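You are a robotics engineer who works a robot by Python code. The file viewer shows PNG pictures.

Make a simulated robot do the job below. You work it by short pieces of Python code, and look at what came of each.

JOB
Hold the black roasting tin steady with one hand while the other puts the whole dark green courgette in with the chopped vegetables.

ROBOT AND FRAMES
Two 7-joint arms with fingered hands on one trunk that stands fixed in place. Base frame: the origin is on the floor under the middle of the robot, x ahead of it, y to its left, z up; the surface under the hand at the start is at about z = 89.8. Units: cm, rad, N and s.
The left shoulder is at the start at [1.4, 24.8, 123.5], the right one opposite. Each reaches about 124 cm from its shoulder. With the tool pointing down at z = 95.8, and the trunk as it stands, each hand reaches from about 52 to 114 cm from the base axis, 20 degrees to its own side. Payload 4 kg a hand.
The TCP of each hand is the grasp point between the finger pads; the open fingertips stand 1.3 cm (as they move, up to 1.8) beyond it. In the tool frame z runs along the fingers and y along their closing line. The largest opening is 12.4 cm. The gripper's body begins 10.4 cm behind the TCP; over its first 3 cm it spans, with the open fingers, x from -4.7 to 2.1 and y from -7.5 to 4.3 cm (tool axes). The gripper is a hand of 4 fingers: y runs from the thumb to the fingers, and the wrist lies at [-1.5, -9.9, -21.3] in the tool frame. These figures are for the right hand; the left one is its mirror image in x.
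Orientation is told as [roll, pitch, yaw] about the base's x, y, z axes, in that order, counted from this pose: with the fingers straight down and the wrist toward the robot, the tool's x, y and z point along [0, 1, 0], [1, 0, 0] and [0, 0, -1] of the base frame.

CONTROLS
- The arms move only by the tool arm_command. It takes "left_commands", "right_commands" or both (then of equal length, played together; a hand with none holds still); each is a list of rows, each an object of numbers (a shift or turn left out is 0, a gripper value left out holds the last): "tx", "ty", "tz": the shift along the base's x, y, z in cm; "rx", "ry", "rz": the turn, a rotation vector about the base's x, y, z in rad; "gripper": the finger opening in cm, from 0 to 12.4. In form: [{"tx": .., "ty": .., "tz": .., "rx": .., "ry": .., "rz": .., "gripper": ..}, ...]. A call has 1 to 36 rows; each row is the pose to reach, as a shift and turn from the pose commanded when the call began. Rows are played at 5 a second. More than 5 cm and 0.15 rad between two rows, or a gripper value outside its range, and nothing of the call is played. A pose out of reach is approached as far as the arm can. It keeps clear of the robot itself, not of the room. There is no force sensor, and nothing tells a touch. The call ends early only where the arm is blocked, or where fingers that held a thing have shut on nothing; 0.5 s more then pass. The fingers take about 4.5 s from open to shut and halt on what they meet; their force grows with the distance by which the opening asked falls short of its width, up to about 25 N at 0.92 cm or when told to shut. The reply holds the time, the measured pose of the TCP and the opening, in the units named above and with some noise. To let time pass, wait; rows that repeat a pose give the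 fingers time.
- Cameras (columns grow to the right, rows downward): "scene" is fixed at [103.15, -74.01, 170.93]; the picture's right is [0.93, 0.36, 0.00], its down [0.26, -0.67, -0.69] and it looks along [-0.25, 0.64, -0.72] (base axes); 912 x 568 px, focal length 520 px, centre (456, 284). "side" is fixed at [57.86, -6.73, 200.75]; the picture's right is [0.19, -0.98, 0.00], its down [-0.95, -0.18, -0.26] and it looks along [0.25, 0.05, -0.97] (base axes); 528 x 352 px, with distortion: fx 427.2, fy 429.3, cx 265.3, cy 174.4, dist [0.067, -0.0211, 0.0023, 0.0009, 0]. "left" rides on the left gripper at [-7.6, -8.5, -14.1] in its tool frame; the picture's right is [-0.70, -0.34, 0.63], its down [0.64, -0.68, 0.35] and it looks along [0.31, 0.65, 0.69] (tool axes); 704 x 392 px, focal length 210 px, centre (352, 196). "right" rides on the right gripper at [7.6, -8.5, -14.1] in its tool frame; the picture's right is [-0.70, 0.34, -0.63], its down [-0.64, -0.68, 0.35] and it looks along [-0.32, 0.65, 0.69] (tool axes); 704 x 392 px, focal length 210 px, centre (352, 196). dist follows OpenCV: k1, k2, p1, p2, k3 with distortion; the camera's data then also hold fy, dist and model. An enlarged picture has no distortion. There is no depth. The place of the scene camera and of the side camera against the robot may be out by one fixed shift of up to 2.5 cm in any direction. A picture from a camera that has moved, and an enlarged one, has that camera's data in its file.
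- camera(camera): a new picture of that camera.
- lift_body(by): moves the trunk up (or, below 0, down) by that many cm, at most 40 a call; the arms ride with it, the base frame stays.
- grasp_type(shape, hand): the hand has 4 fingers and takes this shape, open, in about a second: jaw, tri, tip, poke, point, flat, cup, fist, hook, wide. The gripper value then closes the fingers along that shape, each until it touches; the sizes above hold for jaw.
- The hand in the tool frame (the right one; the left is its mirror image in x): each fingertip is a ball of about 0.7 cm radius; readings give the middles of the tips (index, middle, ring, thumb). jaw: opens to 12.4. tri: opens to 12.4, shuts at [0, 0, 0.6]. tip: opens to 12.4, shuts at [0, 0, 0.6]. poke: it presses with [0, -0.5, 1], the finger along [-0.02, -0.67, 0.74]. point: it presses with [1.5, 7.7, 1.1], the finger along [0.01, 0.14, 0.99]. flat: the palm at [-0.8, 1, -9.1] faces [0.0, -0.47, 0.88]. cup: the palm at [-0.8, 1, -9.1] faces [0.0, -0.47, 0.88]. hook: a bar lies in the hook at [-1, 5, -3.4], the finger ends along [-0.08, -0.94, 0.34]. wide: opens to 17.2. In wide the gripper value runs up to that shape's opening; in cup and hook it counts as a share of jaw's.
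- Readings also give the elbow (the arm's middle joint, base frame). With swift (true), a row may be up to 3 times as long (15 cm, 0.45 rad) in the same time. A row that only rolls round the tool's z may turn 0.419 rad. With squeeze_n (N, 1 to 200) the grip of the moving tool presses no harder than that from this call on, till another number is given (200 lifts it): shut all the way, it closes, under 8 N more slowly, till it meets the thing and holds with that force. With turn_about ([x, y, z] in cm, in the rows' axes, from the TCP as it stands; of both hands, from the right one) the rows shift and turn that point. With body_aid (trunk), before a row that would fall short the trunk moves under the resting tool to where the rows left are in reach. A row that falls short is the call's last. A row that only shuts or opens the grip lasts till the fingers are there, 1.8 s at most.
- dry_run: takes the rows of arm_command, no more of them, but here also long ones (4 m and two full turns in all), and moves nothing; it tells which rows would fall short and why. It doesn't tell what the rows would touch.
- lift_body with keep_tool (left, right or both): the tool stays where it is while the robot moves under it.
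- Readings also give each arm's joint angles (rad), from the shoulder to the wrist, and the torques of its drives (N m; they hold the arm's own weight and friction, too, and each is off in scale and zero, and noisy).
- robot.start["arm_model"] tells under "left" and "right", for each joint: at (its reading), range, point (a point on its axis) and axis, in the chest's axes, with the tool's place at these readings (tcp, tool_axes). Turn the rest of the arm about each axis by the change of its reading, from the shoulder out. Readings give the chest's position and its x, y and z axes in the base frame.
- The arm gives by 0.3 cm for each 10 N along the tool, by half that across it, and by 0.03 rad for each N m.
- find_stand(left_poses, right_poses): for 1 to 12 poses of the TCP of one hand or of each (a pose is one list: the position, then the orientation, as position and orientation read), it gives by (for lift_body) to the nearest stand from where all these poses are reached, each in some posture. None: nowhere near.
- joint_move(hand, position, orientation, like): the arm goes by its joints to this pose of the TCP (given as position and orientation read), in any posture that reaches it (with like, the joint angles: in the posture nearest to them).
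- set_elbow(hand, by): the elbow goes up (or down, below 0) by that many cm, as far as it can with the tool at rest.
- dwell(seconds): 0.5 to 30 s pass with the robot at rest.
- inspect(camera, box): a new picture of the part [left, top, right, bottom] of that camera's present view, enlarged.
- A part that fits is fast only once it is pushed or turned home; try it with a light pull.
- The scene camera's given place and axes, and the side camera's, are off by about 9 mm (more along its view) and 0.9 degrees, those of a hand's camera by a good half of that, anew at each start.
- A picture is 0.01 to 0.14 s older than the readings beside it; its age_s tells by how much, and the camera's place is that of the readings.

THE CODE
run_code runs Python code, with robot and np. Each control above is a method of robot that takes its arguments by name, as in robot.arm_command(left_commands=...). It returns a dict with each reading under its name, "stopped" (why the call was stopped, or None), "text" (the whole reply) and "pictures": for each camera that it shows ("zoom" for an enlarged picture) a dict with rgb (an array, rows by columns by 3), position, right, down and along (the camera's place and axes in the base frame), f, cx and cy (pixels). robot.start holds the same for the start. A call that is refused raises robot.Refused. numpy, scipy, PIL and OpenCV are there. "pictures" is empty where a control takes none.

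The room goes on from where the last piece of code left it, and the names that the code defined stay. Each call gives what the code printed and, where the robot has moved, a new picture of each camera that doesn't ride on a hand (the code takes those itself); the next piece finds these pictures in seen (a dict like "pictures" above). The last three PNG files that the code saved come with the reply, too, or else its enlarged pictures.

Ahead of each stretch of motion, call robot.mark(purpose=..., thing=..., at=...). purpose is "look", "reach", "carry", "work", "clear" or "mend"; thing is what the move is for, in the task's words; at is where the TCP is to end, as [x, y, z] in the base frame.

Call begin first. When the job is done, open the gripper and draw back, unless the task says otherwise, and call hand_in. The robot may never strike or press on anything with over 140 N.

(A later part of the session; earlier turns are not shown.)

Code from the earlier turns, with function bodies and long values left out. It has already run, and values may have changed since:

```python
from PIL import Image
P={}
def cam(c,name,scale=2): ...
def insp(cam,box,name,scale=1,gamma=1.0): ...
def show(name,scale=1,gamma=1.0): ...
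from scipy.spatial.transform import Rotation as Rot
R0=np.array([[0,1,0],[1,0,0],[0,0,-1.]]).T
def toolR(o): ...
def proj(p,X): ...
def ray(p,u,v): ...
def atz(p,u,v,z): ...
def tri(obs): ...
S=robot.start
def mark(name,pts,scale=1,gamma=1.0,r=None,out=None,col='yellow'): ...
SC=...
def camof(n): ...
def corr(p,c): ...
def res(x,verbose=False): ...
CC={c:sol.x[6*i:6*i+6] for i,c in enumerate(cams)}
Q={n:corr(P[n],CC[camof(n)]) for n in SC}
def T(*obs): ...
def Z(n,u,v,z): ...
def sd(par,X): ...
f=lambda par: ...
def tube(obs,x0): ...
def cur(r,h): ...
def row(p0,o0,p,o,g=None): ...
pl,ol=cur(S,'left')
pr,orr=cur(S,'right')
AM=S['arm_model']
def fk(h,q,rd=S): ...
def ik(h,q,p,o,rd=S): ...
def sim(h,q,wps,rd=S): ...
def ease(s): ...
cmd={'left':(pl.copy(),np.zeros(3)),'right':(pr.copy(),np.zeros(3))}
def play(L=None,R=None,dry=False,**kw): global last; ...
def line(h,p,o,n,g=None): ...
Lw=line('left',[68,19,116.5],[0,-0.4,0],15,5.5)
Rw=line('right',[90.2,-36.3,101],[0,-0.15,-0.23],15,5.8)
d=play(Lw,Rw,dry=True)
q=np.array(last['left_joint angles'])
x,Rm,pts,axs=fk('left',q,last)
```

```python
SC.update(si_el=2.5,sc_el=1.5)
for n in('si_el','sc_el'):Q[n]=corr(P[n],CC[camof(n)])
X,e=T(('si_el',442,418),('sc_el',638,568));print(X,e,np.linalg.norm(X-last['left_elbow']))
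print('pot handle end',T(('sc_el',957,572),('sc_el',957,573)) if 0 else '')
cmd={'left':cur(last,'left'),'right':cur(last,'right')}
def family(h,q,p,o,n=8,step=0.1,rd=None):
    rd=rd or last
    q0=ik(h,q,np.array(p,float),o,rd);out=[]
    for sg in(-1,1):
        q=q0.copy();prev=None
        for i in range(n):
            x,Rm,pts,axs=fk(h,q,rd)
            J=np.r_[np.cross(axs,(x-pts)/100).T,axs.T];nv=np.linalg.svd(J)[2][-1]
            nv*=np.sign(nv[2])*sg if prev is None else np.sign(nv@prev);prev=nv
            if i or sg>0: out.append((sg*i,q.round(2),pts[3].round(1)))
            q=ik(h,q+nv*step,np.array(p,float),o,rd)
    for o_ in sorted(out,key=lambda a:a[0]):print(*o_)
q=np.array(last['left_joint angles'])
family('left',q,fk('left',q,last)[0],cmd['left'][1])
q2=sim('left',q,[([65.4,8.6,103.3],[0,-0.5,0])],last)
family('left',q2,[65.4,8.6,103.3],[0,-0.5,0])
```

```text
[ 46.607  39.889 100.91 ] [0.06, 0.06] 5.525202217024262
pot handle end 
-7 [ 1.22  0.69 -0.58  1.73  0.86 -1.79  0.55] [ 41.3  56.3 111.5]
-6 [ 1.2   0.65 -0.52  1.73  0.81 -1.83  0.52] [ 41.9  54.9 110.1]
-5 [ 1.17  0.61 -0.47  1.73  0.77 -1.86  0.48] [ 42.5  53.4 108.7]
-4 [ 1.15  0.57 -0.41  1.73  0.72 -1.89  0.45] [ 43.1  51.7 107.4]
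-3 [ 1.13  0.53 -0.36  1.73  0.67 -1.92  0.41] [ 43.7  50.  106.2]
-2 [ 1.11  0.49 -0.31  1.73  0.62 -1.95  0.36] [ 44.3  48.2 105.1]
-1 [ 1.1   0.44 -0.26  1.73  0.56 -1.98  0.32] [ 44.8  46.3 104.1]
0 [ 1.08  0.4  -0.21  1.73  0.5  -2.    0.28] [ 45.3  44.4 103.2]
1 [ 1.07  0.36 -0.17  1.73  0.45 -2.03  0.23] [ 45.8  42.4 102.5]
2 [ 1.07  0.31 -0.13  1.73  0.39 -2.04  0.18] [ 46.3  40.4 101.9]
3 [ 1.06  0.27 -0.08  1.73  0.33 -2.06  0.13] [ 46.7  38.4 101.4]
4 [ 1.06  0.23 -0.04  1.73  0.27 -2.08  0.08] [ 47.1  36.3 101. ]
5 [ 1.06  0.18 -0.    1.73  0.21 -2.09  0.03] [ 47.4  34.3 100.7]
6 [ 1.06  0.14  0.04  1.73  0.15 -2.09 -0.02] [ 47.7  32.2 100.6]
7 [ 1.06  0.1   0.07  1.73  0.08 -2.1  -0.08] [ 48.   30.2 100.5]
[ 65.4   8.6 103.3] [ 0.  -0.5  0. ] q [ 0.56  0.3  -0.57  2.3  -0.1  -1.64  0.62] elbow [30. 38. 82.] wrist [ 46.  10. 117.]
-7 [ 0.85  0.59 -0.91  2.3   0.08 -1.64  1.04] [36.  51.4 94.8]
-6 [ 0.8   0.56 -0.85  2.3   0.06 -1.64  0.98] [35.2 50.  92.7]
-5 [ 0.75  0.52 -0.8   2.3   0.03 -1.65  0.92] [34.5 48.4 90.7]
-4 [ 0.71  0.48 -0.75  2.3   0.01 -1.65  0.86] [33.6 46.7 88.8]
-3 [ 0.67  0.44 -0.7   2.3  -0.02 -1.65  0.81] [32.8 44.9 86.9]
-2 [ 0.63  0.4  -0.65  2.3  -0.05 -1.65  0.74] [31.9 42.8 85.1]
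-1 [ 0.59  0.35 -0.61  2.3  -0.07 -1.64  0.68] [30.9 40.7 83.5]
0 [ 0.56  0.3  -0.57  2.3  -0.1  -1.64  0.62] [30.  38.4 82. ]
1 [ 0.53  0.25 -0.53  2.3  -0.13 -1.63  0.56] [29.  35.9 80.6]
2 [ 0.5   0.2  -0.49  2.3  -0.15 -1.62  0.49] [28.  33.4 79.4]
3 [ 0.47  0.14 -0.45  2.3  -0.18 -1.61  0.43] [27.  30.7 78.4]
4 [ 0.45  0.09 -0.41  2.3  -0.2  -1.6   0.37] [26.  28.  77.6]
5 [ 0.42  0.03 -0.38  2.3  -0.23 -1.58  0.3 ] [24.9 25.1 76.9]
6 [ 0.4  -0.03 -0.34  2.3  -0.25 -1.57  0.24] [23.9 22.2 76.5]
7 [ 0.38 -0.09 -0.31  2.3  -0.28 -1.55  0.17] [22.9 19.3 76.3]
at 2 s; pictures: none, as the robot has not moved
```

```python
insp('side',[20,170,160,264],'si_ph',2.5,0.6);SC['si_ph']=2.5;Q['si_ph']=corr(P['si_ph'],CC['side'])
print('right min-norm',sim('right',S['right_joint angles'],[(fk('right',last['right_joint angles'],S)[0],last['right_orientation'])]),last['right_joint angles'])
print('left min-norm',sim('left',S['left_joint angles'],[(fk('left',last['left_joint angles'],S)[0],last['left_orientation'])]),last['left_joint angles'])
oL=np.array([0,-0.5,0]);GL=np.array([65.5,8.6,103.35]);preL=GL-7*toolR(oL)[:,2];print(preL)
qt=ik('left',[0.56,0.15,-0.42,2.35,-0.15,-1.75,0.42],preL,oL,last);print(qt)
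for s in np.linspace(0,1,11):
    qq=q+(qt-q)*s;x,Rm,pts,_=fk('left',qq,last);print(round(s,1),x.round(1),'elbow',pts[3].round(1),'fore',pts[4].round(1),'wrist',pts[5].round(1),qq[5].round(2))
```

```text
si_ph (354, 528, 3) {'f': 1625.8, 'cx': 921.6, 'cy': 17.5}
[ 81.059 -34.006 121.915] [ 0.    -0.011 -0.028] q [ 1.5   0.87 -1.05  1.66 -2.04  1.53 -2.44] elbow [ 37. -63. 122.] wrist [ 71. -35. 143.]
right min-norm [ 1.504  0.874 -1.054  1.661 -2.04   1.534 -2.443] [1.503, 0.876, -1.054, 1.665, -2.044, 1.529, -2.44]
[ 78.897  31.715 123.136] [ 0.004 -0.036 -0.016] q [ 1.08  0.38 -0.19  1.73  0.48 -2.02  0.25] elbow [ 46.  43. 103.] wrist [ 68.  33. 144.]
left min-norm [ 1.079  0.378 -0.193  1.732  0.476 -2.015  0.253] [1.082, 0.4, -0.213, 1.735, 0.506, -2.0, 0.274]
[ 62.144   8.6   109.493]
[ 0.573  0.126 -0.455  2.377 -0.156 -1.787  0.414]
0.0 [ 78.9  31.8 123.1] elbow [ 45.3  44.4 103.1] fore [ 54.8  41.8 115.5] wrist [ 68.2  33.4 144. ] -2.0
0.1 [ 78.4  29.  120.7] elbow [ 44.7  43.  100.6] fore [ 54.   39.6 112.9] wrist [ 66.9  29.9 141.3] -1.98
0.2 [ 77.6  26.2 118.5] elbow [43.9 41.6 98.1] fore [ 53.   37.4 110.3] wrist [ 65.3  26.6 138.6] -1.96
0.3 [ 76.5  23.5 116.5] elbow [42.9 40.1 95.7] fore [ 51.7  35.3 107.9] wrist [ 63.3  23.6 136. ] -1.94
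0.4 [ 75.1  20.9 114.7] elbow [41.7 38.7 93.3] fore [ 50.3  33.3 105.5] wrist [ 61.1  20.8 133.6] -1.91
0.5 [ 73.5  18.4 113.1] elbow [40.4 37.2 91.1] fore [ 48.6  31.4 103.2] wrist [ 58.6  18.2 131.4] -1.89
0.6 [ 71.6  16.  111.9] elbow [38.9 35.7 88.8] fore [ 46.7  29.5 101.1] wrist [ 55.8  16.  129.3] -1.87
0.7 [ 69.5  13.8 110.8] elbow [37.2 34.3 86.7] fore [44.6 27.7 99.1] wrist [ 52.9  14.1 127.5] -1.85
0.8 [ 67.2  11.8 110.1] elbow [35.5 32.8 84.7] fore [42.4 26.  97.2] wrist [ 49.8  12.4 125.9] -1.83
0.9 [ 64.7  10.1 109.7] elbow [33.5 31.3 82.9] fore [40.  24.4 95.5] wrist [ 46.5  11.1 124.6] -1.81
1.0 [ 62.1   8.6 109.5] elbow [31.5 29.8 81.1] fore [37.6 22.9 94. ] wrist [ 43.2  10.1 123.5] -1.79
at 2 s; pictures: si_ph.png
```

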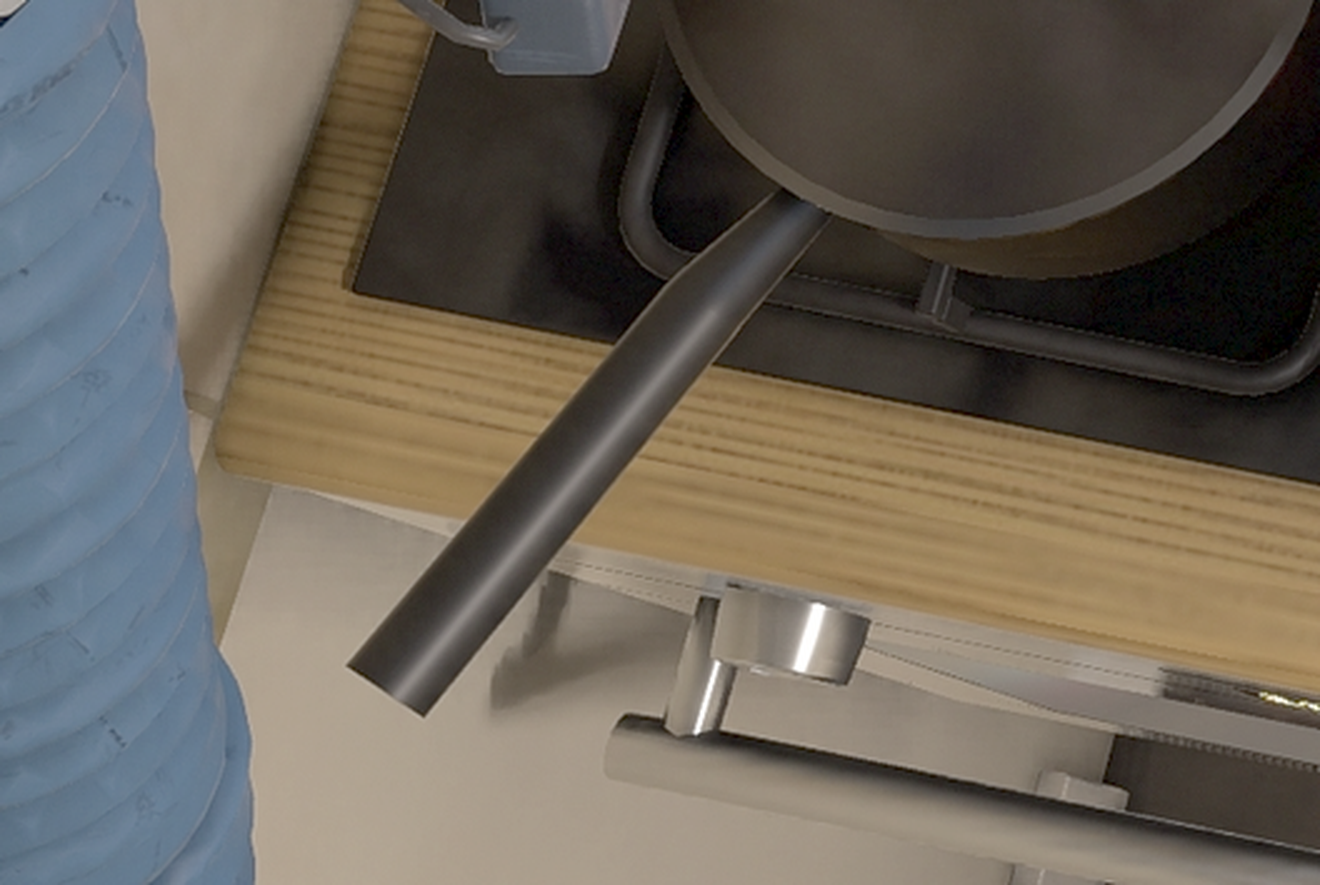

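```python
H,e=T(('si_ph',387,690),('sc_el',955,570));print(H,e)
def dseg(p,a,b):
    t=np.clip((p-a)@(b-a)/((b-a)@(b-a)),0,1);return np.linalg.norm(p-a-t*(b-a))
for s in np.linspace(0,1,11):
    qq=q+(qt-q)*s;x,Rm,pts,_=fk('left',qq,last);print(round(s,1),round(dseg(H,pts[3],pts[4]),1),round(dseg(H,pts[4],pts[5]),1))
a=S['pictures']['side']['rgb'][100:270,30:200];b=seen['side']['rgb'][100:270,30:200]
Image.fromarray(np.hstack([a,b])).resize((1360,680),Image.LANCZOS).save('cmp.png')
```

```text
[ 58.239  40.193 103.109] [0.04, 0.04]
0.0 10.6 12.9
0.1 9.3 10.6
0.2 8.8 9.3
0.3 9.3 9.4
0.4 10.8 10.8
0.5 13.1 13.1
0.6 15.9 15.9
0.7 18.9 18.8
0.8 22.1 21.9
0.9 25.3 24.9
1.0 28.4 28.0
at 2 s; pictures: cmp.png
```

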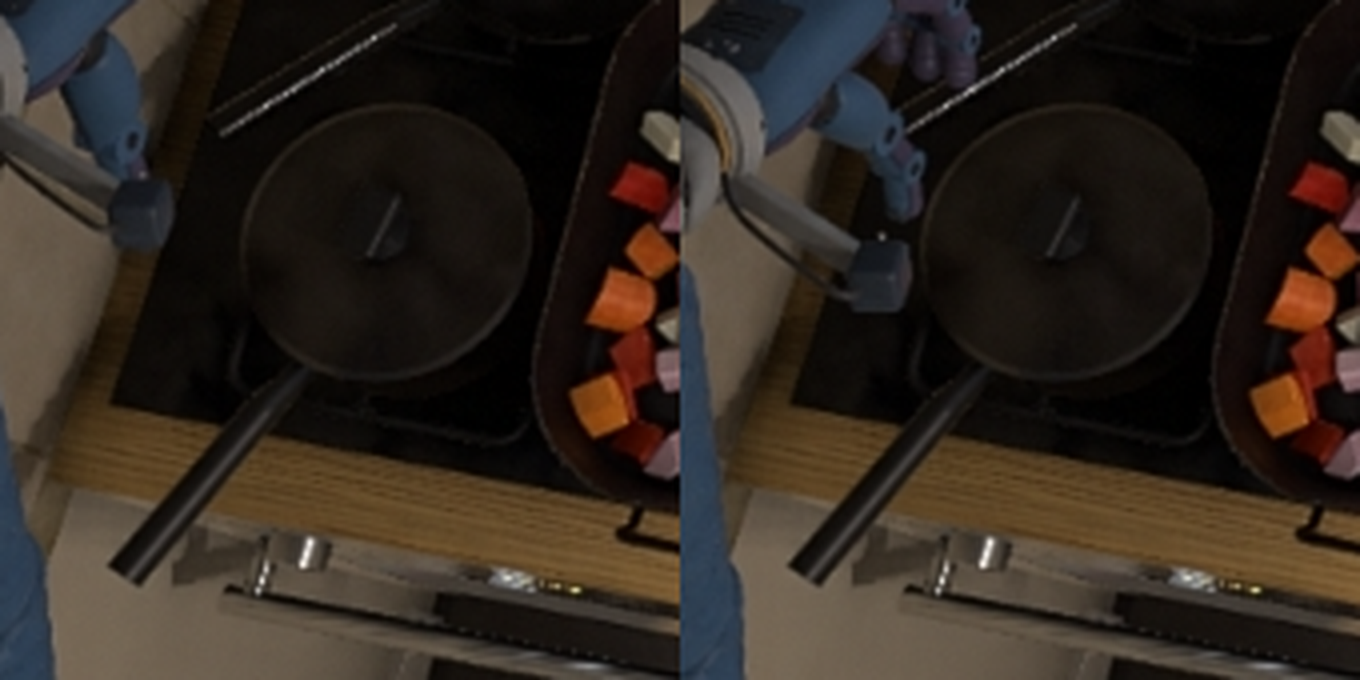

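```python
for pitch in(-0.4,-0.5,-0.6,-0.7):
  for seed in([0.56,0.15,-0.42,2.35,-0.15,-1.75,0.42],[0.6,0.23,-0.5,2.35,-0.1,-1.75,0.52],[0.65,0.3,-0.57,2.35,-0.07,-1.75,0.62],[0.7,0.37,-0.64,2.35,-0.04,-1.75,0.7]):
    o=np.array([0,pitch,0]);p=GL-7*toolR(o)[:,2]
    qt=ik('left',seed,p,o,last);dm=[];ey=[]
    for s in np.linspace(0,1,41):
        x,Rm,pts,_=fk('left',q+(qt-q)*s,last);dm.append(min(dseg(H,pts[3],pts[4]),dseg(H,pts[4],pts[5])));ey.append(pts[3][1])
    print(pitch,qt.round(2),'handle',round(min(dm),1),'elbow y',np.round(ey[::8],1),pts[3].round(0))
```

```text
-0.4 [ 0.62  0.1  -0.43  2.33 -0.1  -1.89  0.39] handle 8.8 elbow y [44.4 41.3 38.1 34.9 31.7 28.4] [34. 28. 83.]
-0.4 [ 0.66  0.18 -0.48  2.33 -0.04 -1.89  0.5 ] handle 8.9 elbow y [44.4 42.1 39.7 37.3 34.9 32.5] [35. 33. 84.]
-0.4 [ 0.71  0.25 -0.53  2.33  0.03 -1.89  0.59] handle 9.1 elbow y [44.4 42.8 41.1 39.5 37.8 36.1] [36. 36. 86.]
-0.4 [ 0.75  0.32 -0.59  2.33  0.08 -1.89  0.68] handle 9.3 elbow y [44.4 43.4 42.3 41.3 40.3 39.3] [37. 39. 88.]
-0.5 [ 0.57  0.13 -0.46  2.38 -0.16 -1.79  0.41] handle 8.8 elbow y [44.4 41.6 38.7 35.7 32.8 29.8] [31. 30. 81.]
-0.5 [ 0.62  0.21 -0.51  2.38 -0.1  -1.8   0.52] handle 8.9 elbow y [44.4 42.4 40.3 38.2 36.1 34. ] [33. 34. 83.]
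-0.5 [ 0.66  0.29 -0.57  2.38 -0.05 -1.81  0.61] handle 9.1 elbow y [44.4 43.  41.7 40.3 39.  37.6] [34. 38. 85.]
-0.5 [ 0.71  0.35 -0.62  2.38 -0.   -1.81  0.7 ] handle 9.4 elbow y [44.4 43.7 42.9 42.2 41.5 40.7] [35. 41. 87.]
-0.6 [ 0.52  0.16 -0.49  2.41 -0.22 -1.68  0.44] handle 8.7 elbow y [44.4 41.8 39.3 36.6 34.  31.3] [29. 31. 80.]
-0.6 [ 0.57  0.24 -0.54  2.41 -0.18 -1.7   0.54] handle 8.9 elbow y [44.4 42.6 40.9 39.1 37.3 35.5] [31. 35. 82.]
-0.6 [ 0.62  0.32 -0.6   2.41 -0.14 -1.71  0.64] handle 9.1 elbow y [44.4 43.3 42.3 41.2 40.2 39.1] [32. 39. 84.]
-0.6 [ 0.67  0.38 -0.66  2.41 -0.1  -1.72  0.73] handle 9.4 elbow y [44.4 43.9 43.5 43.1 42.6 42.2] [33. 42. 86.]
-0.7 [ 0.46  0.19 -0.51  2.44 -0.29 -1.56  0.47] handle 8.6 elbow y [44.4 42.1 39.8 37.5 35.2 32.8] [26. 33. 78.]
-0.7 [ 0.51  0.27 -0.57  2.44 -0.26 -1.59  0.57] handle 8.8 elbow y [44.4 42.9 41.5 40.  38.5 37. ] [28. 37. 80.]
-0.7 [ 0.57  0.35 -0.63  2.44 -0.23 -1.61  0.67] handle 9.0 elbow y [44.4 43.6 42.9 42.1 41.4 40.7] [30. 41. 83.]
-0.7 [ 0.63  0.42 -0.69  2.44 -0.2  -1.63  0.76] handle 9.3 elbow y [44.4 44.2 44.1 43.9 43.8 43.7] [31. 44. 85.]
at 2 s; pictures: none, as the robot has not moved
```

```python
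qt=ik('left',[0.65,0.3,-0.57,2.35,-0.07,-1.75,0.62],preL,oL,last)
robot.mark(purpose='reach',thing='black roasting tin',at=[float(v) for v in GL])
last=robot.joint_move(hand='left',position=[float(v) for v in preL],orientation=[0,-0.5,0],like=[float(v) for v in qt])
print(last['text'])
cmd['left']=(preL.copy(),oL.copy())
def grab(c,name,scale=2,gamma=0.7):
    cam(c,name,scale);show(name,scale,gamma);SC[name]=scale
    # the hand camera's correction rides with the tool
    Rt=toolR(last[c+'_orientation'])@toolR(S[c+'_orientation']).T
    Q[name]=corr(P[name],np.r_[Rt@CC[c][:3],Rt@CC[c][3:]])
def zoom(c,box,name,scale,gamma=0.7):
    insp(c,box,name,scale,gamma);SC[name]=scale
    if c in('left','right'):
        Rt=toolR(last[c+'_orientation'])@toolR(S[c+'_orientation']).T
        Q[name]=corr(P[name],np.r_[Rt@CC[c][:3],Rt@CC[c][3:]])
    else: Q[name]=corr(P[name],CC[c])
grab('left','L1')
```

```text
t: 3.5
left_position: [78.73, 27.97, 123.96]
left_orientation: [0.057, -0.133, 0.039]
left_gripper_width: 5.5
left_shape: jaw
left_fingertips: [[-0.79, 3.42, 0.5], [0.87, 3.49, 0.51], [2.54, 3.64, 0.0], [0.02, -3.52, 0.63]]
left_joint angles: [1.11, 0.443, -0.349, 1.82, 0.48, -1.962, 0.417]
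left_joint torques: [38.97, 2.18, 6.94, 7.66, 0.11, 0.25, 0.36]
left_elbow: [44.77, 46.04, 104.54]
right_position: [81.75, -33.56, 121.16]
right_orientation: [-0.001, -0.012, -0.023]
right_gripper_width: 5.76
right_shape: jaw
right_fingertips: [[0.82, 3.61, 0.49], [-0.91, 3.61, 0.45], [-2.5, 3.66, -0.06], [0.07, -3.62, 0.57]]
right_joint angles: [1.503, 0.871, -1.056, 1.667, -2.046, 1.531, -2.438]
right_joint torques: [33.45, 2.1, 20.41, 0.94, -0.45, -0.55, 0.0]
right_elbow: [37.51, -62.48, 122.2]
trunk travel left (down, up): [-39.1, 8.7]
chest position: [-1.83, -0.04, 123.38]
chest axes: [[0.9997, 0.0002, -0.0251], [-0.0002, 1.0, 0.0007], [0.0251, -0.0007, 0.9997]]
stopped (left hand): the arm was blocked; the commanded pose is now the measured one
at 3 s; pictures: scene, side, L1.png
```

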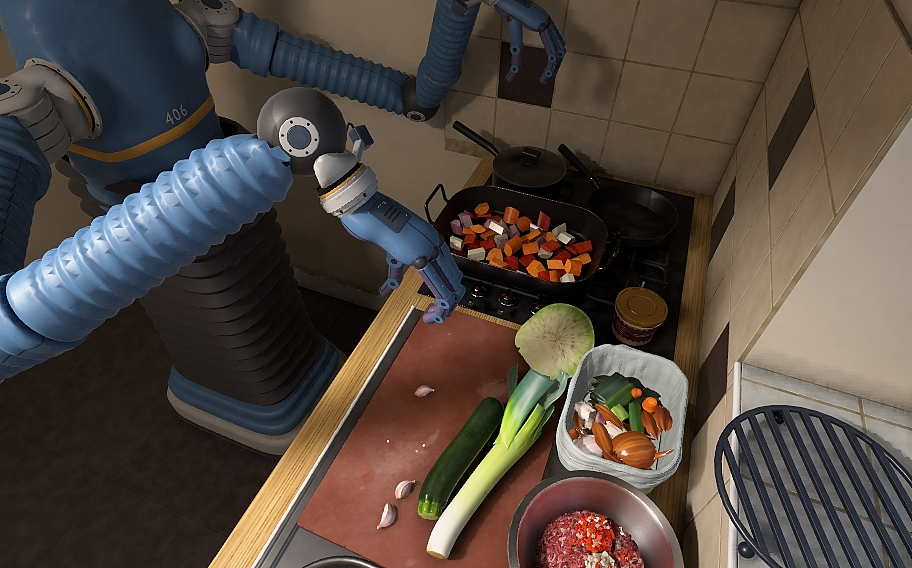

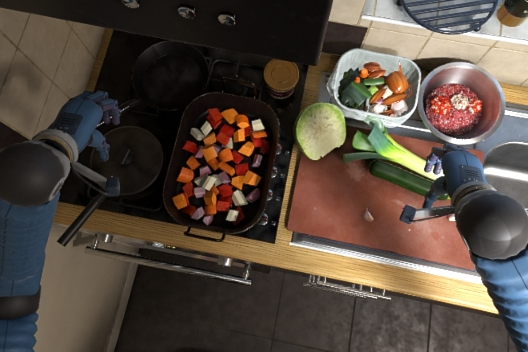

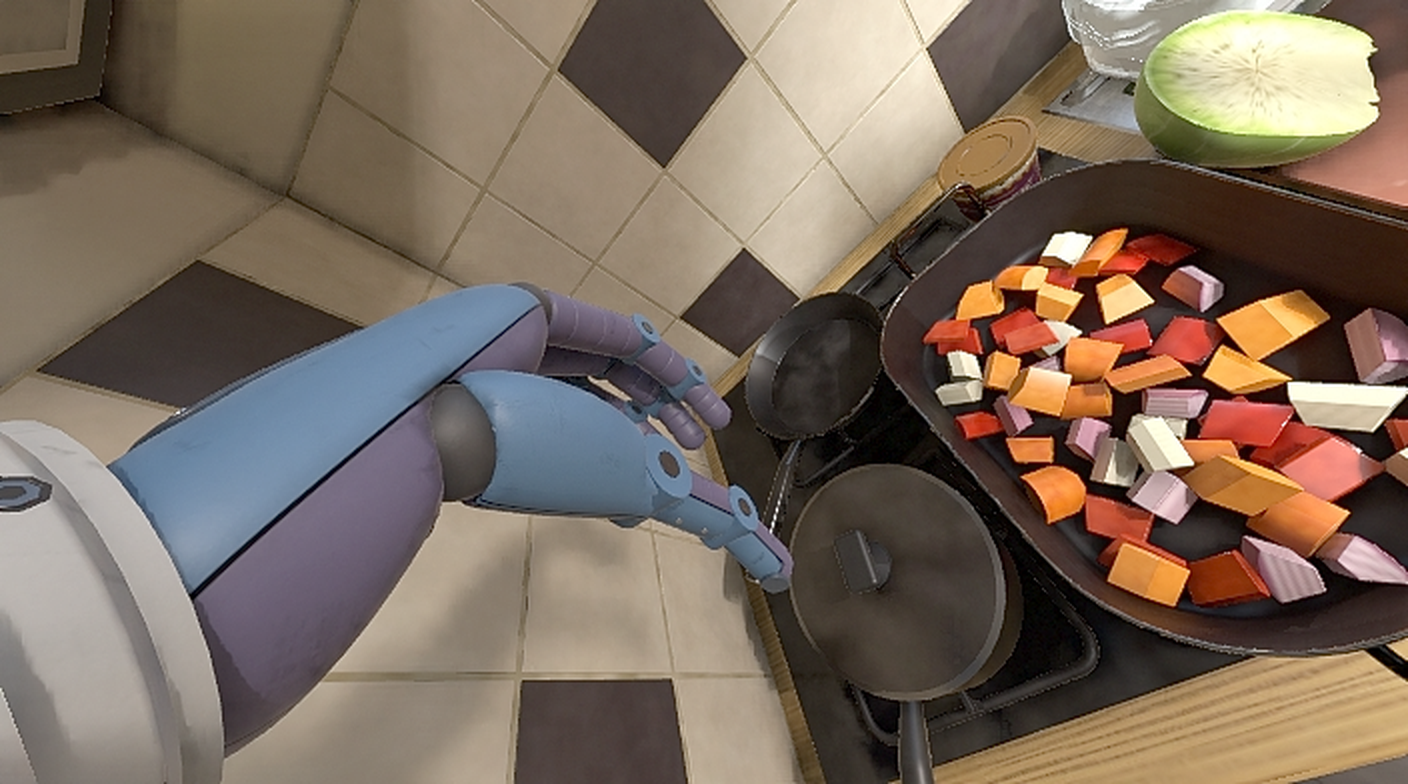

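```python
qa=q.copy();qb=np.array(last['left_joint angles']);dq=qb-qa;print(dq)
cmd={'left':cur(last,'left'),'right':cur(last,'right')}
def manifold(h,q,p,o,n=30,step=0.1,rd=None):
    rd=rd or last
    q0=ik(h,q,np.array(p,float),o,rd);out=[]
    for sg in(-1,1):
        q=q0.copy();prev=None
        for i in range(n):
            x,Rm,pts,axs=fk(h,q,rd)
            J=np.r_[np.cross(axs,(x-pts)/100).T,axs.T];nv=np.linalg.svd(J)[2][-1]
            nv*=np.sign(nv[2])*sg if prev is None else np.sign(nv@prev);prev=nv
            if i or sg>0: out.append((sg*i,q.copy(),pts.copy()))
            q=ik(h,q+nv*step,np.array(p,float),o,rd)
    return sorted(out,key=lambda a:a[0])
rng=np.array(AM['left']['range'])
for i,qq,pts in manifold('left',qt,preL,oL,26)[:34]:
    d=qq-qa;s=d@dq/(d@d)
    print(i,qq.round(2),pts[3].round(1),'s',round(s,3),'res',round(np.linalg.norm(dq-s*d),3),'dist',round(np.linalg.norm(d),2),'mid',round((((qq-rng.mean(1))/(np.ptp(rng,axis=1)/2))**2).sum(),2))
```

```text
[ 0.028  0.043 -0.136  0.085 -0.026  0.038  0.143]
-25 [ 1.97  0.71 -1.97  2.38  0.51 -1.47  1.86] [ 40.8  56.1 137.4] s 0.081 res 0.065 dist 2.68 mid 2.66
-24 [ 1.91  0.72 -1.91  2.38  0.5  -1.5   1.81] [ 41.   56.7 135.2] s 0.084 res 0.062 dist 2.59 mid 2.59
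-23 [ 1.85  0.74 -1.85  2.38  0.49 -1.52  1.77] [ 41.2  57.2 133. ] s 0.087 res 0.058 dist 2.5 mid 2.52
-22 [ 1.79  0.75 -1.78  2.38  0.47 -1.54  1.73] [ 41.4  57.6 130.8] s 0.091 res 0.054 dist 2.41 mid 2.46
-21 [ 1.73  0.76 -1.72  2.38  0.46 -1.56  1.69] [ 41.5  57.9 128.6] s 0.095 res 0.049 dist 2.33 mid 2.39
-20 [ 1.67  0.76 -1.66  2.38  0.45 -1.58  1.64] [ 41.5  58.1 126.4] s 0.099 res 0.044 dist 2.24 mid 2.34
-19 [ 1.61  0.76 -1.59  2.38  0.43 -1.6   1.6 ] [ 41.5  58.2 124.2] s 0.103 res 0.039 dist 2.16 mid 2.28
-18 [ 1.55  0.76 -1.53  2.38  0.41 -1.62  1.56] [ 41.5  58.2 122. ] s 0.108 res 0.033 dist 2.07 mid 2.23
-17 [ 1.49  0.76 -1.47  2.38  0.4  -1.64  1.52] [ 41.5  58.1 119.9] s 0.112 res 0.027 dist 1.99 mid 2.19
-16 [ 1.43  0.75 -1.4   2.38  0.38 -1.66  1.47] [ 41.4  57.9 117.7] s 0.118 res 0.02 dist 1.91 mid 2.14
-15 [ 1.37  0.75 -1.34  2.38  0.36 -1.67  1.43] [ 41.3  57.5 115.5] s 0.123 res 0.013 dist 1.83 mid 2.11
-14 [ 1.31  0.73 -1.28  2.38  0.34 -1.69  1.39] [ 41.2  57.1 113.3] s 0.129 res 0.006 dist 1.75 mid 2.07
-13 [ 1.26  0.72 -1.22  2.38  0.32 -1.71  1.34] [ 41.   56.6 111.2] s 0.135 res 0.005 dist 1.68 mid 2.04
-12 [ 1.2   0.7  -1.16  2.38  0.3  -1.72  1.29] [ 40.7  55.9 109. ] s 0.141 res 0.013 dist 1.6 mid 2.01
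-11 [ 1.15  0.68 -1.1   2.38  0.28 -1.73  1.24] [ 40.5  55.2 106.8] s 0.147 res 0.023 dist 1.53 mid 1.99
-10 [ 1.09  0.66 -1.04  2.38  0.25 -1.75  1.19] [ 40.1  54.3 104.6] s 0.152 res 0.034 dist 1.46 mid 1.97
-9 [ 1.04  0.63 -0.99  2.38  0.23 -1.76  1.14] [ 39.8  53.2 102.4] s 0.158 res 0.045 dist 1.4 mid 1.95
-8 [ 0.99  0.61 -0.93  2.38  0.2  -1.77  1.09] [ 39.4  52.1 100.2] s 0.163 res 0.058 dist 1.34 mid 1.94
-7 [ 0.94  0.57 -0.88  2.38  0.17 -1.78  1.03] [38.9 50.7 98. ] s 0.167 res 0.071 dist 1.28 mid 1.94
-6 [ 0.9   0.54 -0.83  2.38  0.14 -1.79  0.98] [38.4 49.3 95.9] s 0.17 res 0.086 dist 1.23 mid 1.93
-5 [ 0.85  0.5  -0.78  2.38  0.11 -1.8   0.92] [37.8 47.7 93.9] s 0.17 res 0.101 dist 1.19 mid 1.93
-4 [ 0.81  0.46 -0.73  2.38  0.08 -1.8   0.86] [37.2 45.9 91.9] s 0.168 res 0.116 dist 1.15 mid 1.94
-3 [ 0.77  0.42 -0.69  2.38  0.05 -1.81  0.8 ] [36.5 44.1 90. ] s 0.163 res 0.131 dist 1.12 mid 1.95
-2 [ 0.73  0.38 -0.65  2.38  0.02 -1.81  0.74] [35.8 42.  88.2] s 0.156 res 0.147 dist 1.1 mid 1.96
-1 [ 0.7   0.33 -0.61  2.38 -0.02 -1.81  0.68] [35.  39.9 86.5] s 0.145 res 0.161 dist 1.09 mid 1.98
0 [ 0.66  0.29 -0.57  2.38 -0.05 -1.81  0.61] [34.2 37.6 85. ] s 0.132 res 0.174 dist 1.09 mid 1.99
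1 [ 0.63  0.24 -0.53  2.38 -0.09 -1.8   0.55] [33.4 35.2 83.6] s 0.116 res 0.186 dist 1.1 mid 2.02
2 [ 0.6   0.18 -0.49  2.38 -0.12 -1.8   0.49] [32.5 32.7 82.3] s 0.1 res 0.196 dist 1.12 mid 2.04
3 [ 0.58  0.13 -0.46  2.38 -0.15 -1.79  0.42] [31.6 30.1 81.3] s 0.084 res 0.205 dist 1.14 mid 2.07
4 [ 0.55  0.08 -0.43  2.38 -0.19 -1.78  0.36] [30.6 27.4 80.4] s 0.068 res 0.211 dist 1.17 mid 2.11
5 [ 0.53  0.02 -0.4   2.38 -0.22 -1.76  0.29] [29.7 24.7 79.6] s 0.053 res 0.216 dist 1.22 mid 2.15
6 [ 0.5  -0.03 -0.37  2.38 -0.25 -1.75  0.23] [28.7 21.8 79.1] s 0.04 res 0.22 dist 1.26 mid 2.19
7 [ 0.48 -0.09 -0.34  2.38 -0.28 -1.73  0.16] [27.6 19.  78.8] s 0.028 res 0.223 dist 1.32 mid 2.23
8 [ 0.46 -0.15 -0.31  2.38 -0.31 -1.71  0.1 ] [26.6 16.  78.7] s 0.018 res 0.224 dist 1.37 mid 2.28
at 3 s; pictures: none, as the robot has not moved
```

```python
r=robot.camera(camera='side');print(r['text'])
zoom('scene',[340,50,500,160],'sc_el2',1.5,0.6)
zoom('side',[0,170,270,352],'si_el2',2.5,0.6)
print(robot.find_stand(left_poses=[[65.5,8.6,103.35,0,-0.5,0]])['text'])
```

```text
taken
sc_el2 (568, 912, 3) {'f': 2687.2, 'cx': 641.9, 'cy': 1208.3}
si_el2 (354, 528, 3) {'f': 845.1, 'cx': 516.5, 'cy': 9.1}
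by: 0.0
at 3 s; pictures: scene, side, sc_el2.png, si_el2.png
```

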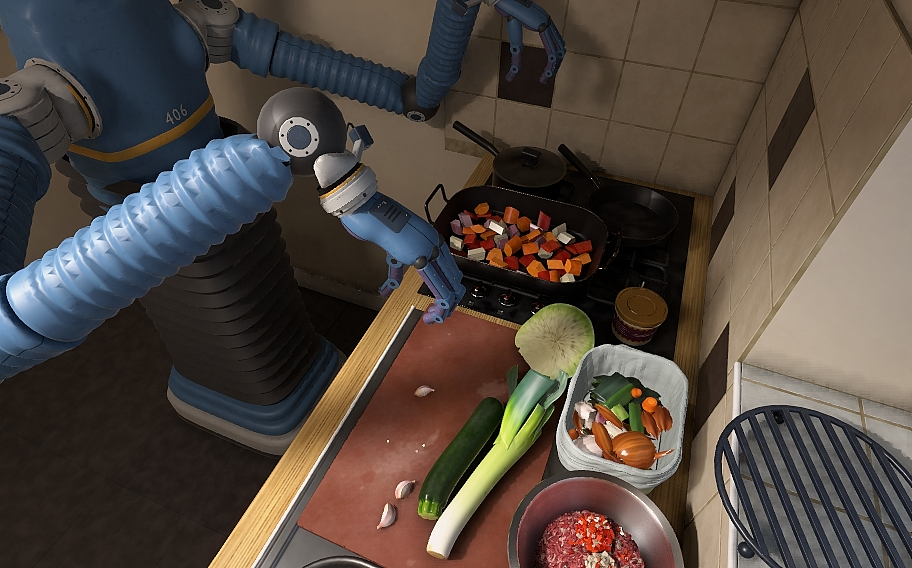

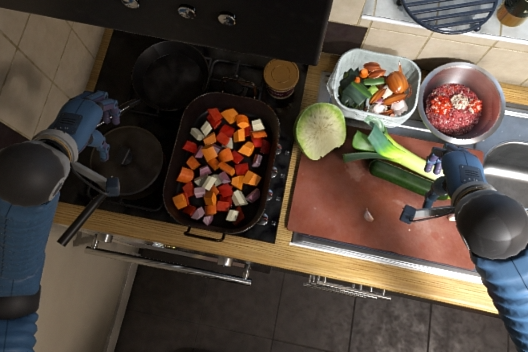

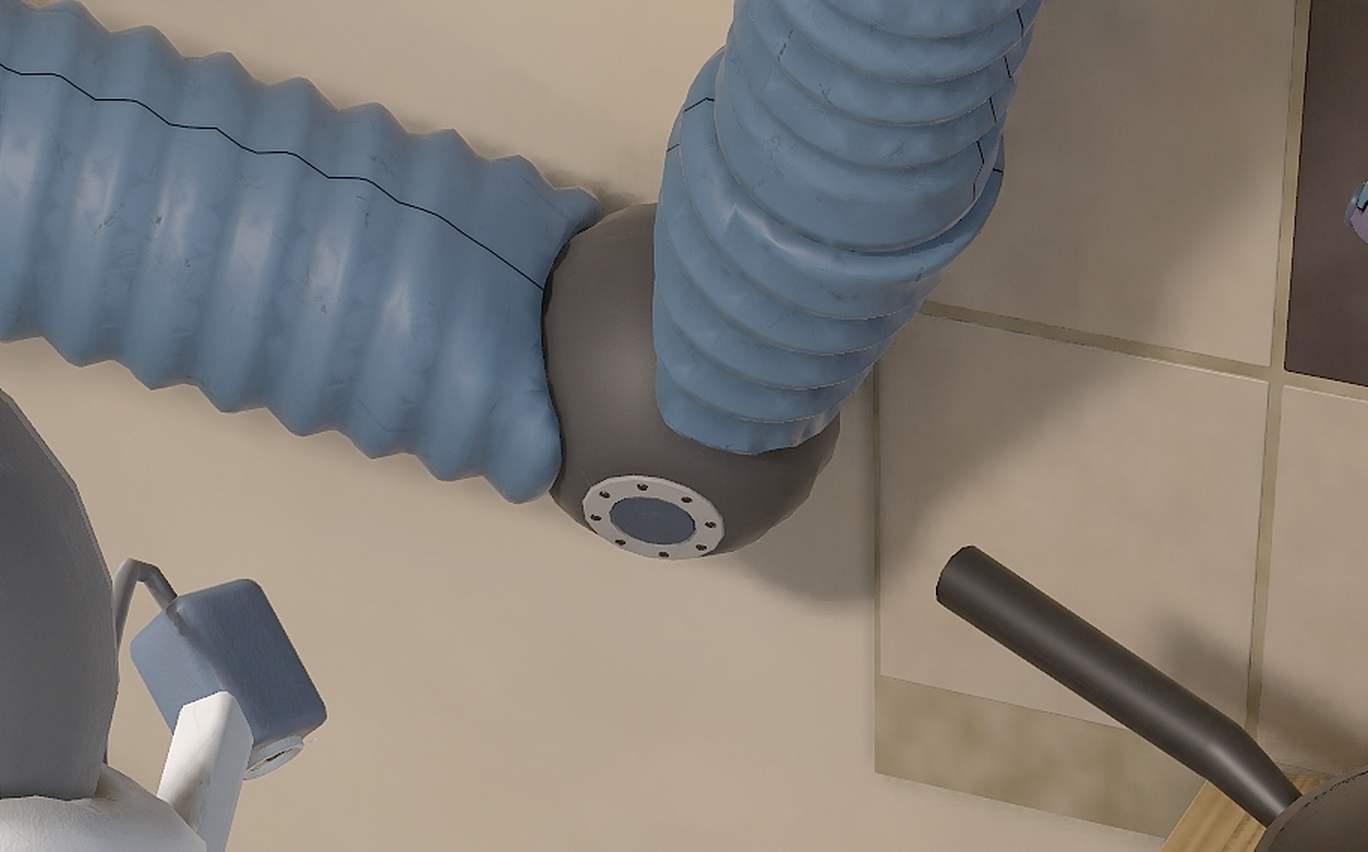

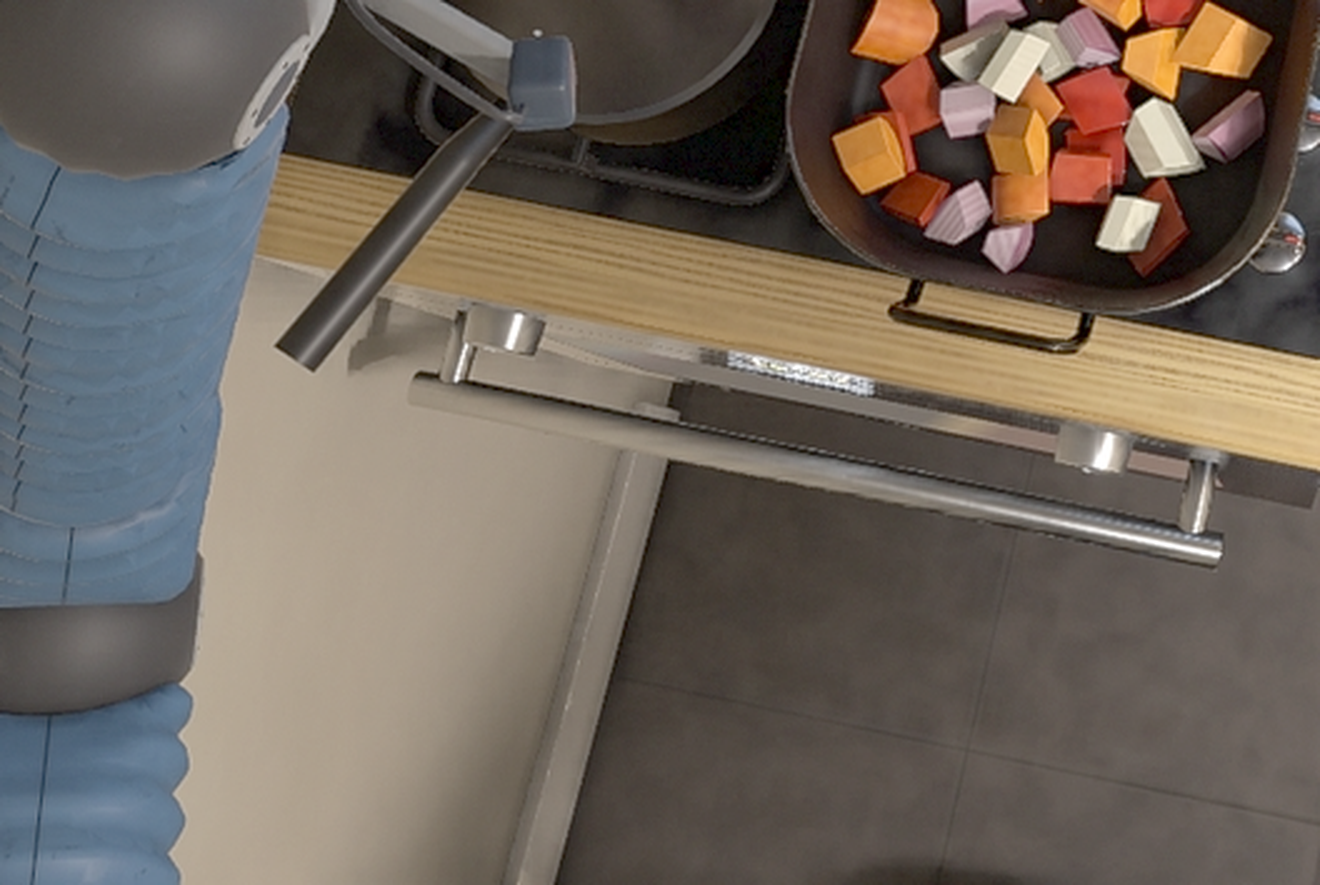

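```python
robot.mark(purpose='mend',thing='left elbow, clear of the wall on the way to the black roasting tin',at=[float(v) for v in cmd['left'][0]])
last=robot.set_elbow(hand='left',by=-3)
print(last['text'])
```

```text
t: 4.6
left_position: [78.64, 27.8, 124.06]
left_orientation: [0.055, -0.133, 0.037]
left_gripper_width: 5.5
left_shape: jaw
left_fingertips: [[-0.79, 3.42, 0.5], [0.87, 3.49, 0.51], [2.54, 3.64, 0.0], [0.02, -3.52, 0.63]]
left_joint angles: [1.072, 0.328, -0.229, 1.822, 0.337, -2.014, 0.284]
left_joint torques: [39.74, 2.12, 4.21, 7.44, 0.17, 0.46, 0.23]
left_elbow: [46.12, 41.11, 102.01]
right_position: [81.69, -33.66, 121.21]
right_orientation: [-0.001, -0.012, -0.023]
right_gripper_width: 5.76
right_shape: jaw
right_fingertips: [[0.82, 3.61, 0.49], [-0.91, 3.61, 0.45], [-2.5, 3.66, -0.06], [0.07, -3.62, 0.57]]
right_joint angles: [1.504, 0.871, -1.056, 1.669, -2.046, 1.531, -2.438]
right_joint torques: [33.39, 2.53, 20.04, 0.74, -0.5, -0.59, 0.07]
right_elbow: [37.51, -62.48, 122.2]
trunk travel left (down, up): [-39.1, 8.7]
chest position: [-1.87, -0.11, 123.39]
chest axes: [[0.9997, 0.0001, -0.0248], [-0.0001, 1.0, 0.0012], [0.0248, -0.0012, 0.9997]]
at 5 s; pictures: scene, side
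```

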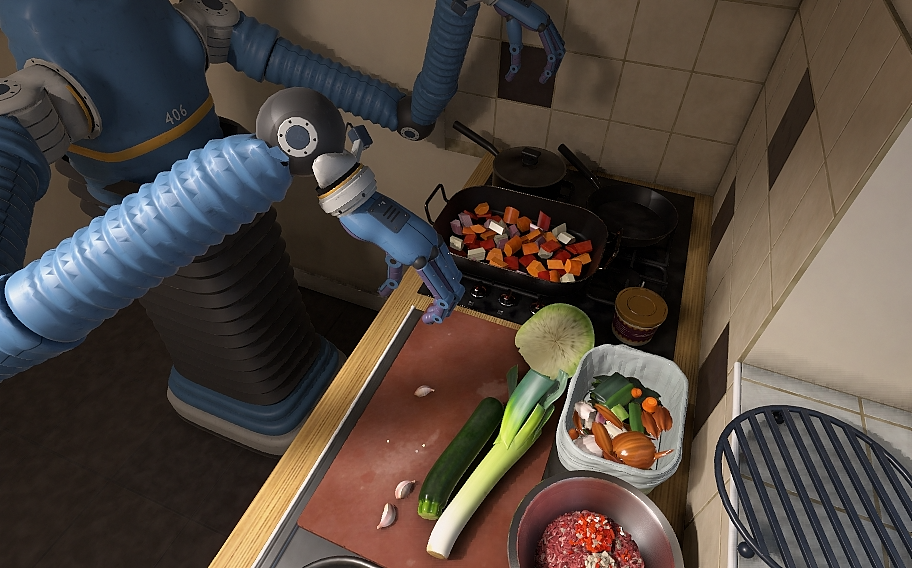

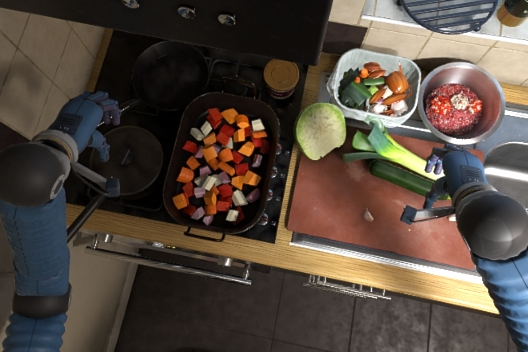

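```python
cmd['left']=(np.array([78.7,27.9,124.0]),np.array([0.056,-0.133,0.038]))
def simrows(h,W,rd=None):
    rd=rd or last
    q=np.array(rd[h+'_joint angles']);off=fk(h,q,rd)[0]-np.array(rd[h+'_position'])
    for w in W:
        q=ik(h,q,np.array(w[0])+off,w[1],rd);pts=fk(h,q,rd)[2]
        print(np.round(w[0],1),np.round(w[1],2),q.round(2),'elbow',pts[3].round(1),'pot handle',round(min(dseg(H,pts[3],pts[4]),dseg(H,pts[4],pts[5])),1))
    return q
def lin(h,p,o,n,g=None):
    p0,o0=cmd[h]
    return [(p0+(np.array(p)-p0)*(i/n),o0+(np.array(o)-o0)*(i/n),g) for i in range(1,n+1)]
for p,o in(([78,23,123],[0.03,-0.36,0]),([76.5,24,122],[0.03,-0.33,0])):
    Lw=lin('left',p,o,3);simrows('left',Lw);print(play(Lw,dry=True)['text'])
```

```text
[ 78.5  26.3 123.7] [ 0.05 -0.21  0.03] [ 1.04  0.32 -0.23  1.87  0.32 -1.96  0.3 ] elbow [ 45.6  40.4 100.6] pot handle 9.6
[ 78.2  24.6 123.3] [ 0.04 -0.28  0.01] [ 1.01  0.31 -0.24  1.93  0.29 -1.9   0.32] elbow [44.9 39.9 99.1] pot handle 9.8
[ 78.  23. 123.] [ 0.03 -0.36  0.  ] [ 0.97  0.3  -0.25  1.97  0.27 -1.84  0.33] elbow [44.2 39.5 97.5] pot handle 10.2
every row is in reach
left fingertips at the last pose, as now bent (base frame): [[81.1, 22.2, 123.9], [81.2, 23.9, 124.0], [81.1, 25.5, 124.5], [74.6, 23.0, 121.4]]
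[ 78.   26.6 123.3] [ 0.05 -0.2   0.03] [ 1.03  0.32 -0.23  1.88  0.32 -1.97  0.3 ] elbow [ 45.4  40.6 100.4] pot handle 9.6
[ 77.2  25.3 122.7] [ 0.04 -0.26  0.01] [ 0.99  0.32 -0.23  1.94  0.31 -1.93  0.31] elbow [44.5 40.4 98.6] pot handle 9.9
[ 76.5  24.  122. ] [ 0.03 -0.33  0.  ] [ 0.95  0.32 -0.23  2.    0.29 -1.88  0.33] elbow [43.5 40.2 96.8] pot handle 10.3
every row is in reach
left fingertips at the last pose, as now bent (base frame): [[79.7, 23.2, 122.8], [79.7, 24.9, 122.9], [79.7, 26.5, 123.4], [73.1, 24.0, 120.5]]
at 5 s; pictures: scene, side
```

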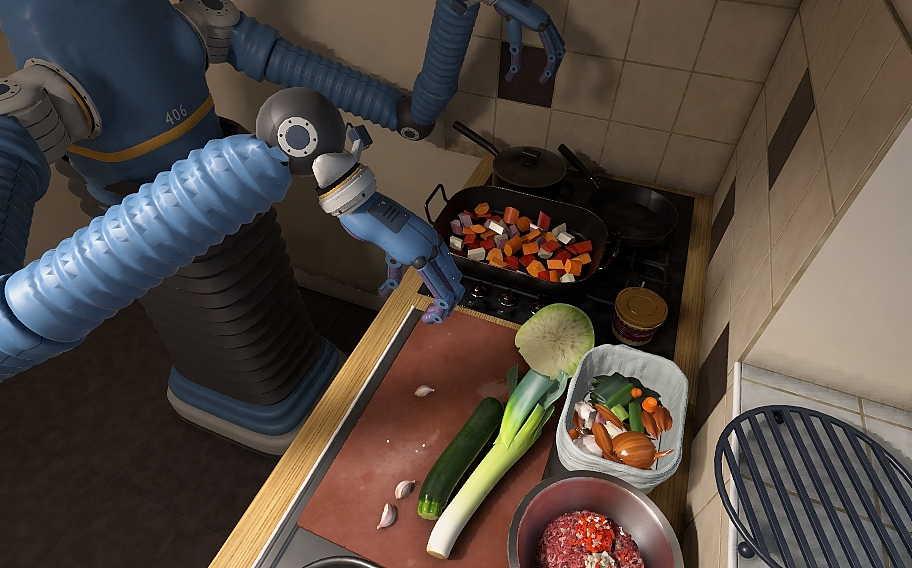

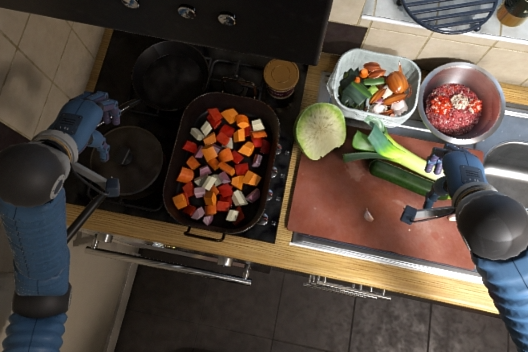

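```python
Lw=lin('left',[77.5,21.5,122.5],[0.025,-0.37,0],3);simrows('left',Lw)
robot.mark(purpose='reach',thing='black roasting tin',at=[float(v) for v in GL])
r=play(Lw)
```

```text
[ 78.3  25.8 123.5] [ 0.05 -0.21  0.03] [ 1.04  0.32 -0.24  1.88  0.31 -1.96  0.31] elbow [ 45.6  40.1 100.4] pot handle 9.6
[ 77.9  23.6 123. ] [ 0.04 -0.29  0.01] [ 1.    0.3  -0.25  1.94  0.28 -1.9   0.33] elbow [44.8 39.5 98.6] pot handle 9.9
[ 77.5  21.5 122.5] [ 0.02 -0.37  0.  ] [ 0.96  0.29 -0.27  1.99  0.25 -1.84  0.35] elbow [44.  38.8 96.9] pot handle 10.6
t: 6.3
left_position: [77.17, 21.37, 122.74]
left_orientation: [0.022, -0.374, -0.004]
left_gripper_width: 5.5
left_shape: jaw
left_fingertips: [[-0.79, 3.42, 0.5], [0.87, 3.49, 0.51], [2.54, 3.64, 0.0], [0.02, -3.52, 0.63]]
left_joint angles: [0.96, 0.29, -0.26, 2.0, 0.253, -1.836, 0.347]
left_joint torques: [36.4, 1.7, 4.88, 7.09, 0.12, 0.45, 0.26]
left_elbow: [43.74, 38.77, 96.99]
right_position: [81.73, -33.79, 121.2]
right_orientation: [0.001, -0.012, -0.025]
right_gripper_width: 5.76
right_shape: jaw
right_fingertips: [[0.82, 3.61, 0.49], [-0.91, 3.61, 0.45], [-2.5, 3.66, -0.06], [0.07, -3.62, 0.57]]
right_joint angles: [1.503, 0.871, -1.056, 1.667, -2.046, 1.531, -2.438]
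right_joint torques: [33.96, 1.57, 20.03, 0.63, -0.53, -0.52, 0.08]
right_elbow: [37.51, -62.48, 122.2]
left joints allow a turn about the tool's z of: [3.84, -0.524]
trunk travel left (down, up): [-39.1, 8.7]
chest position: [-1.91, -0.29, 123.47]
chest axes: [[0.9997, 0.0, -0.0247], [0.0, 1.0, 0.0016], [0.0247, -0.0016, 0.9997]]
at 6 s; pictures: scene, side
```

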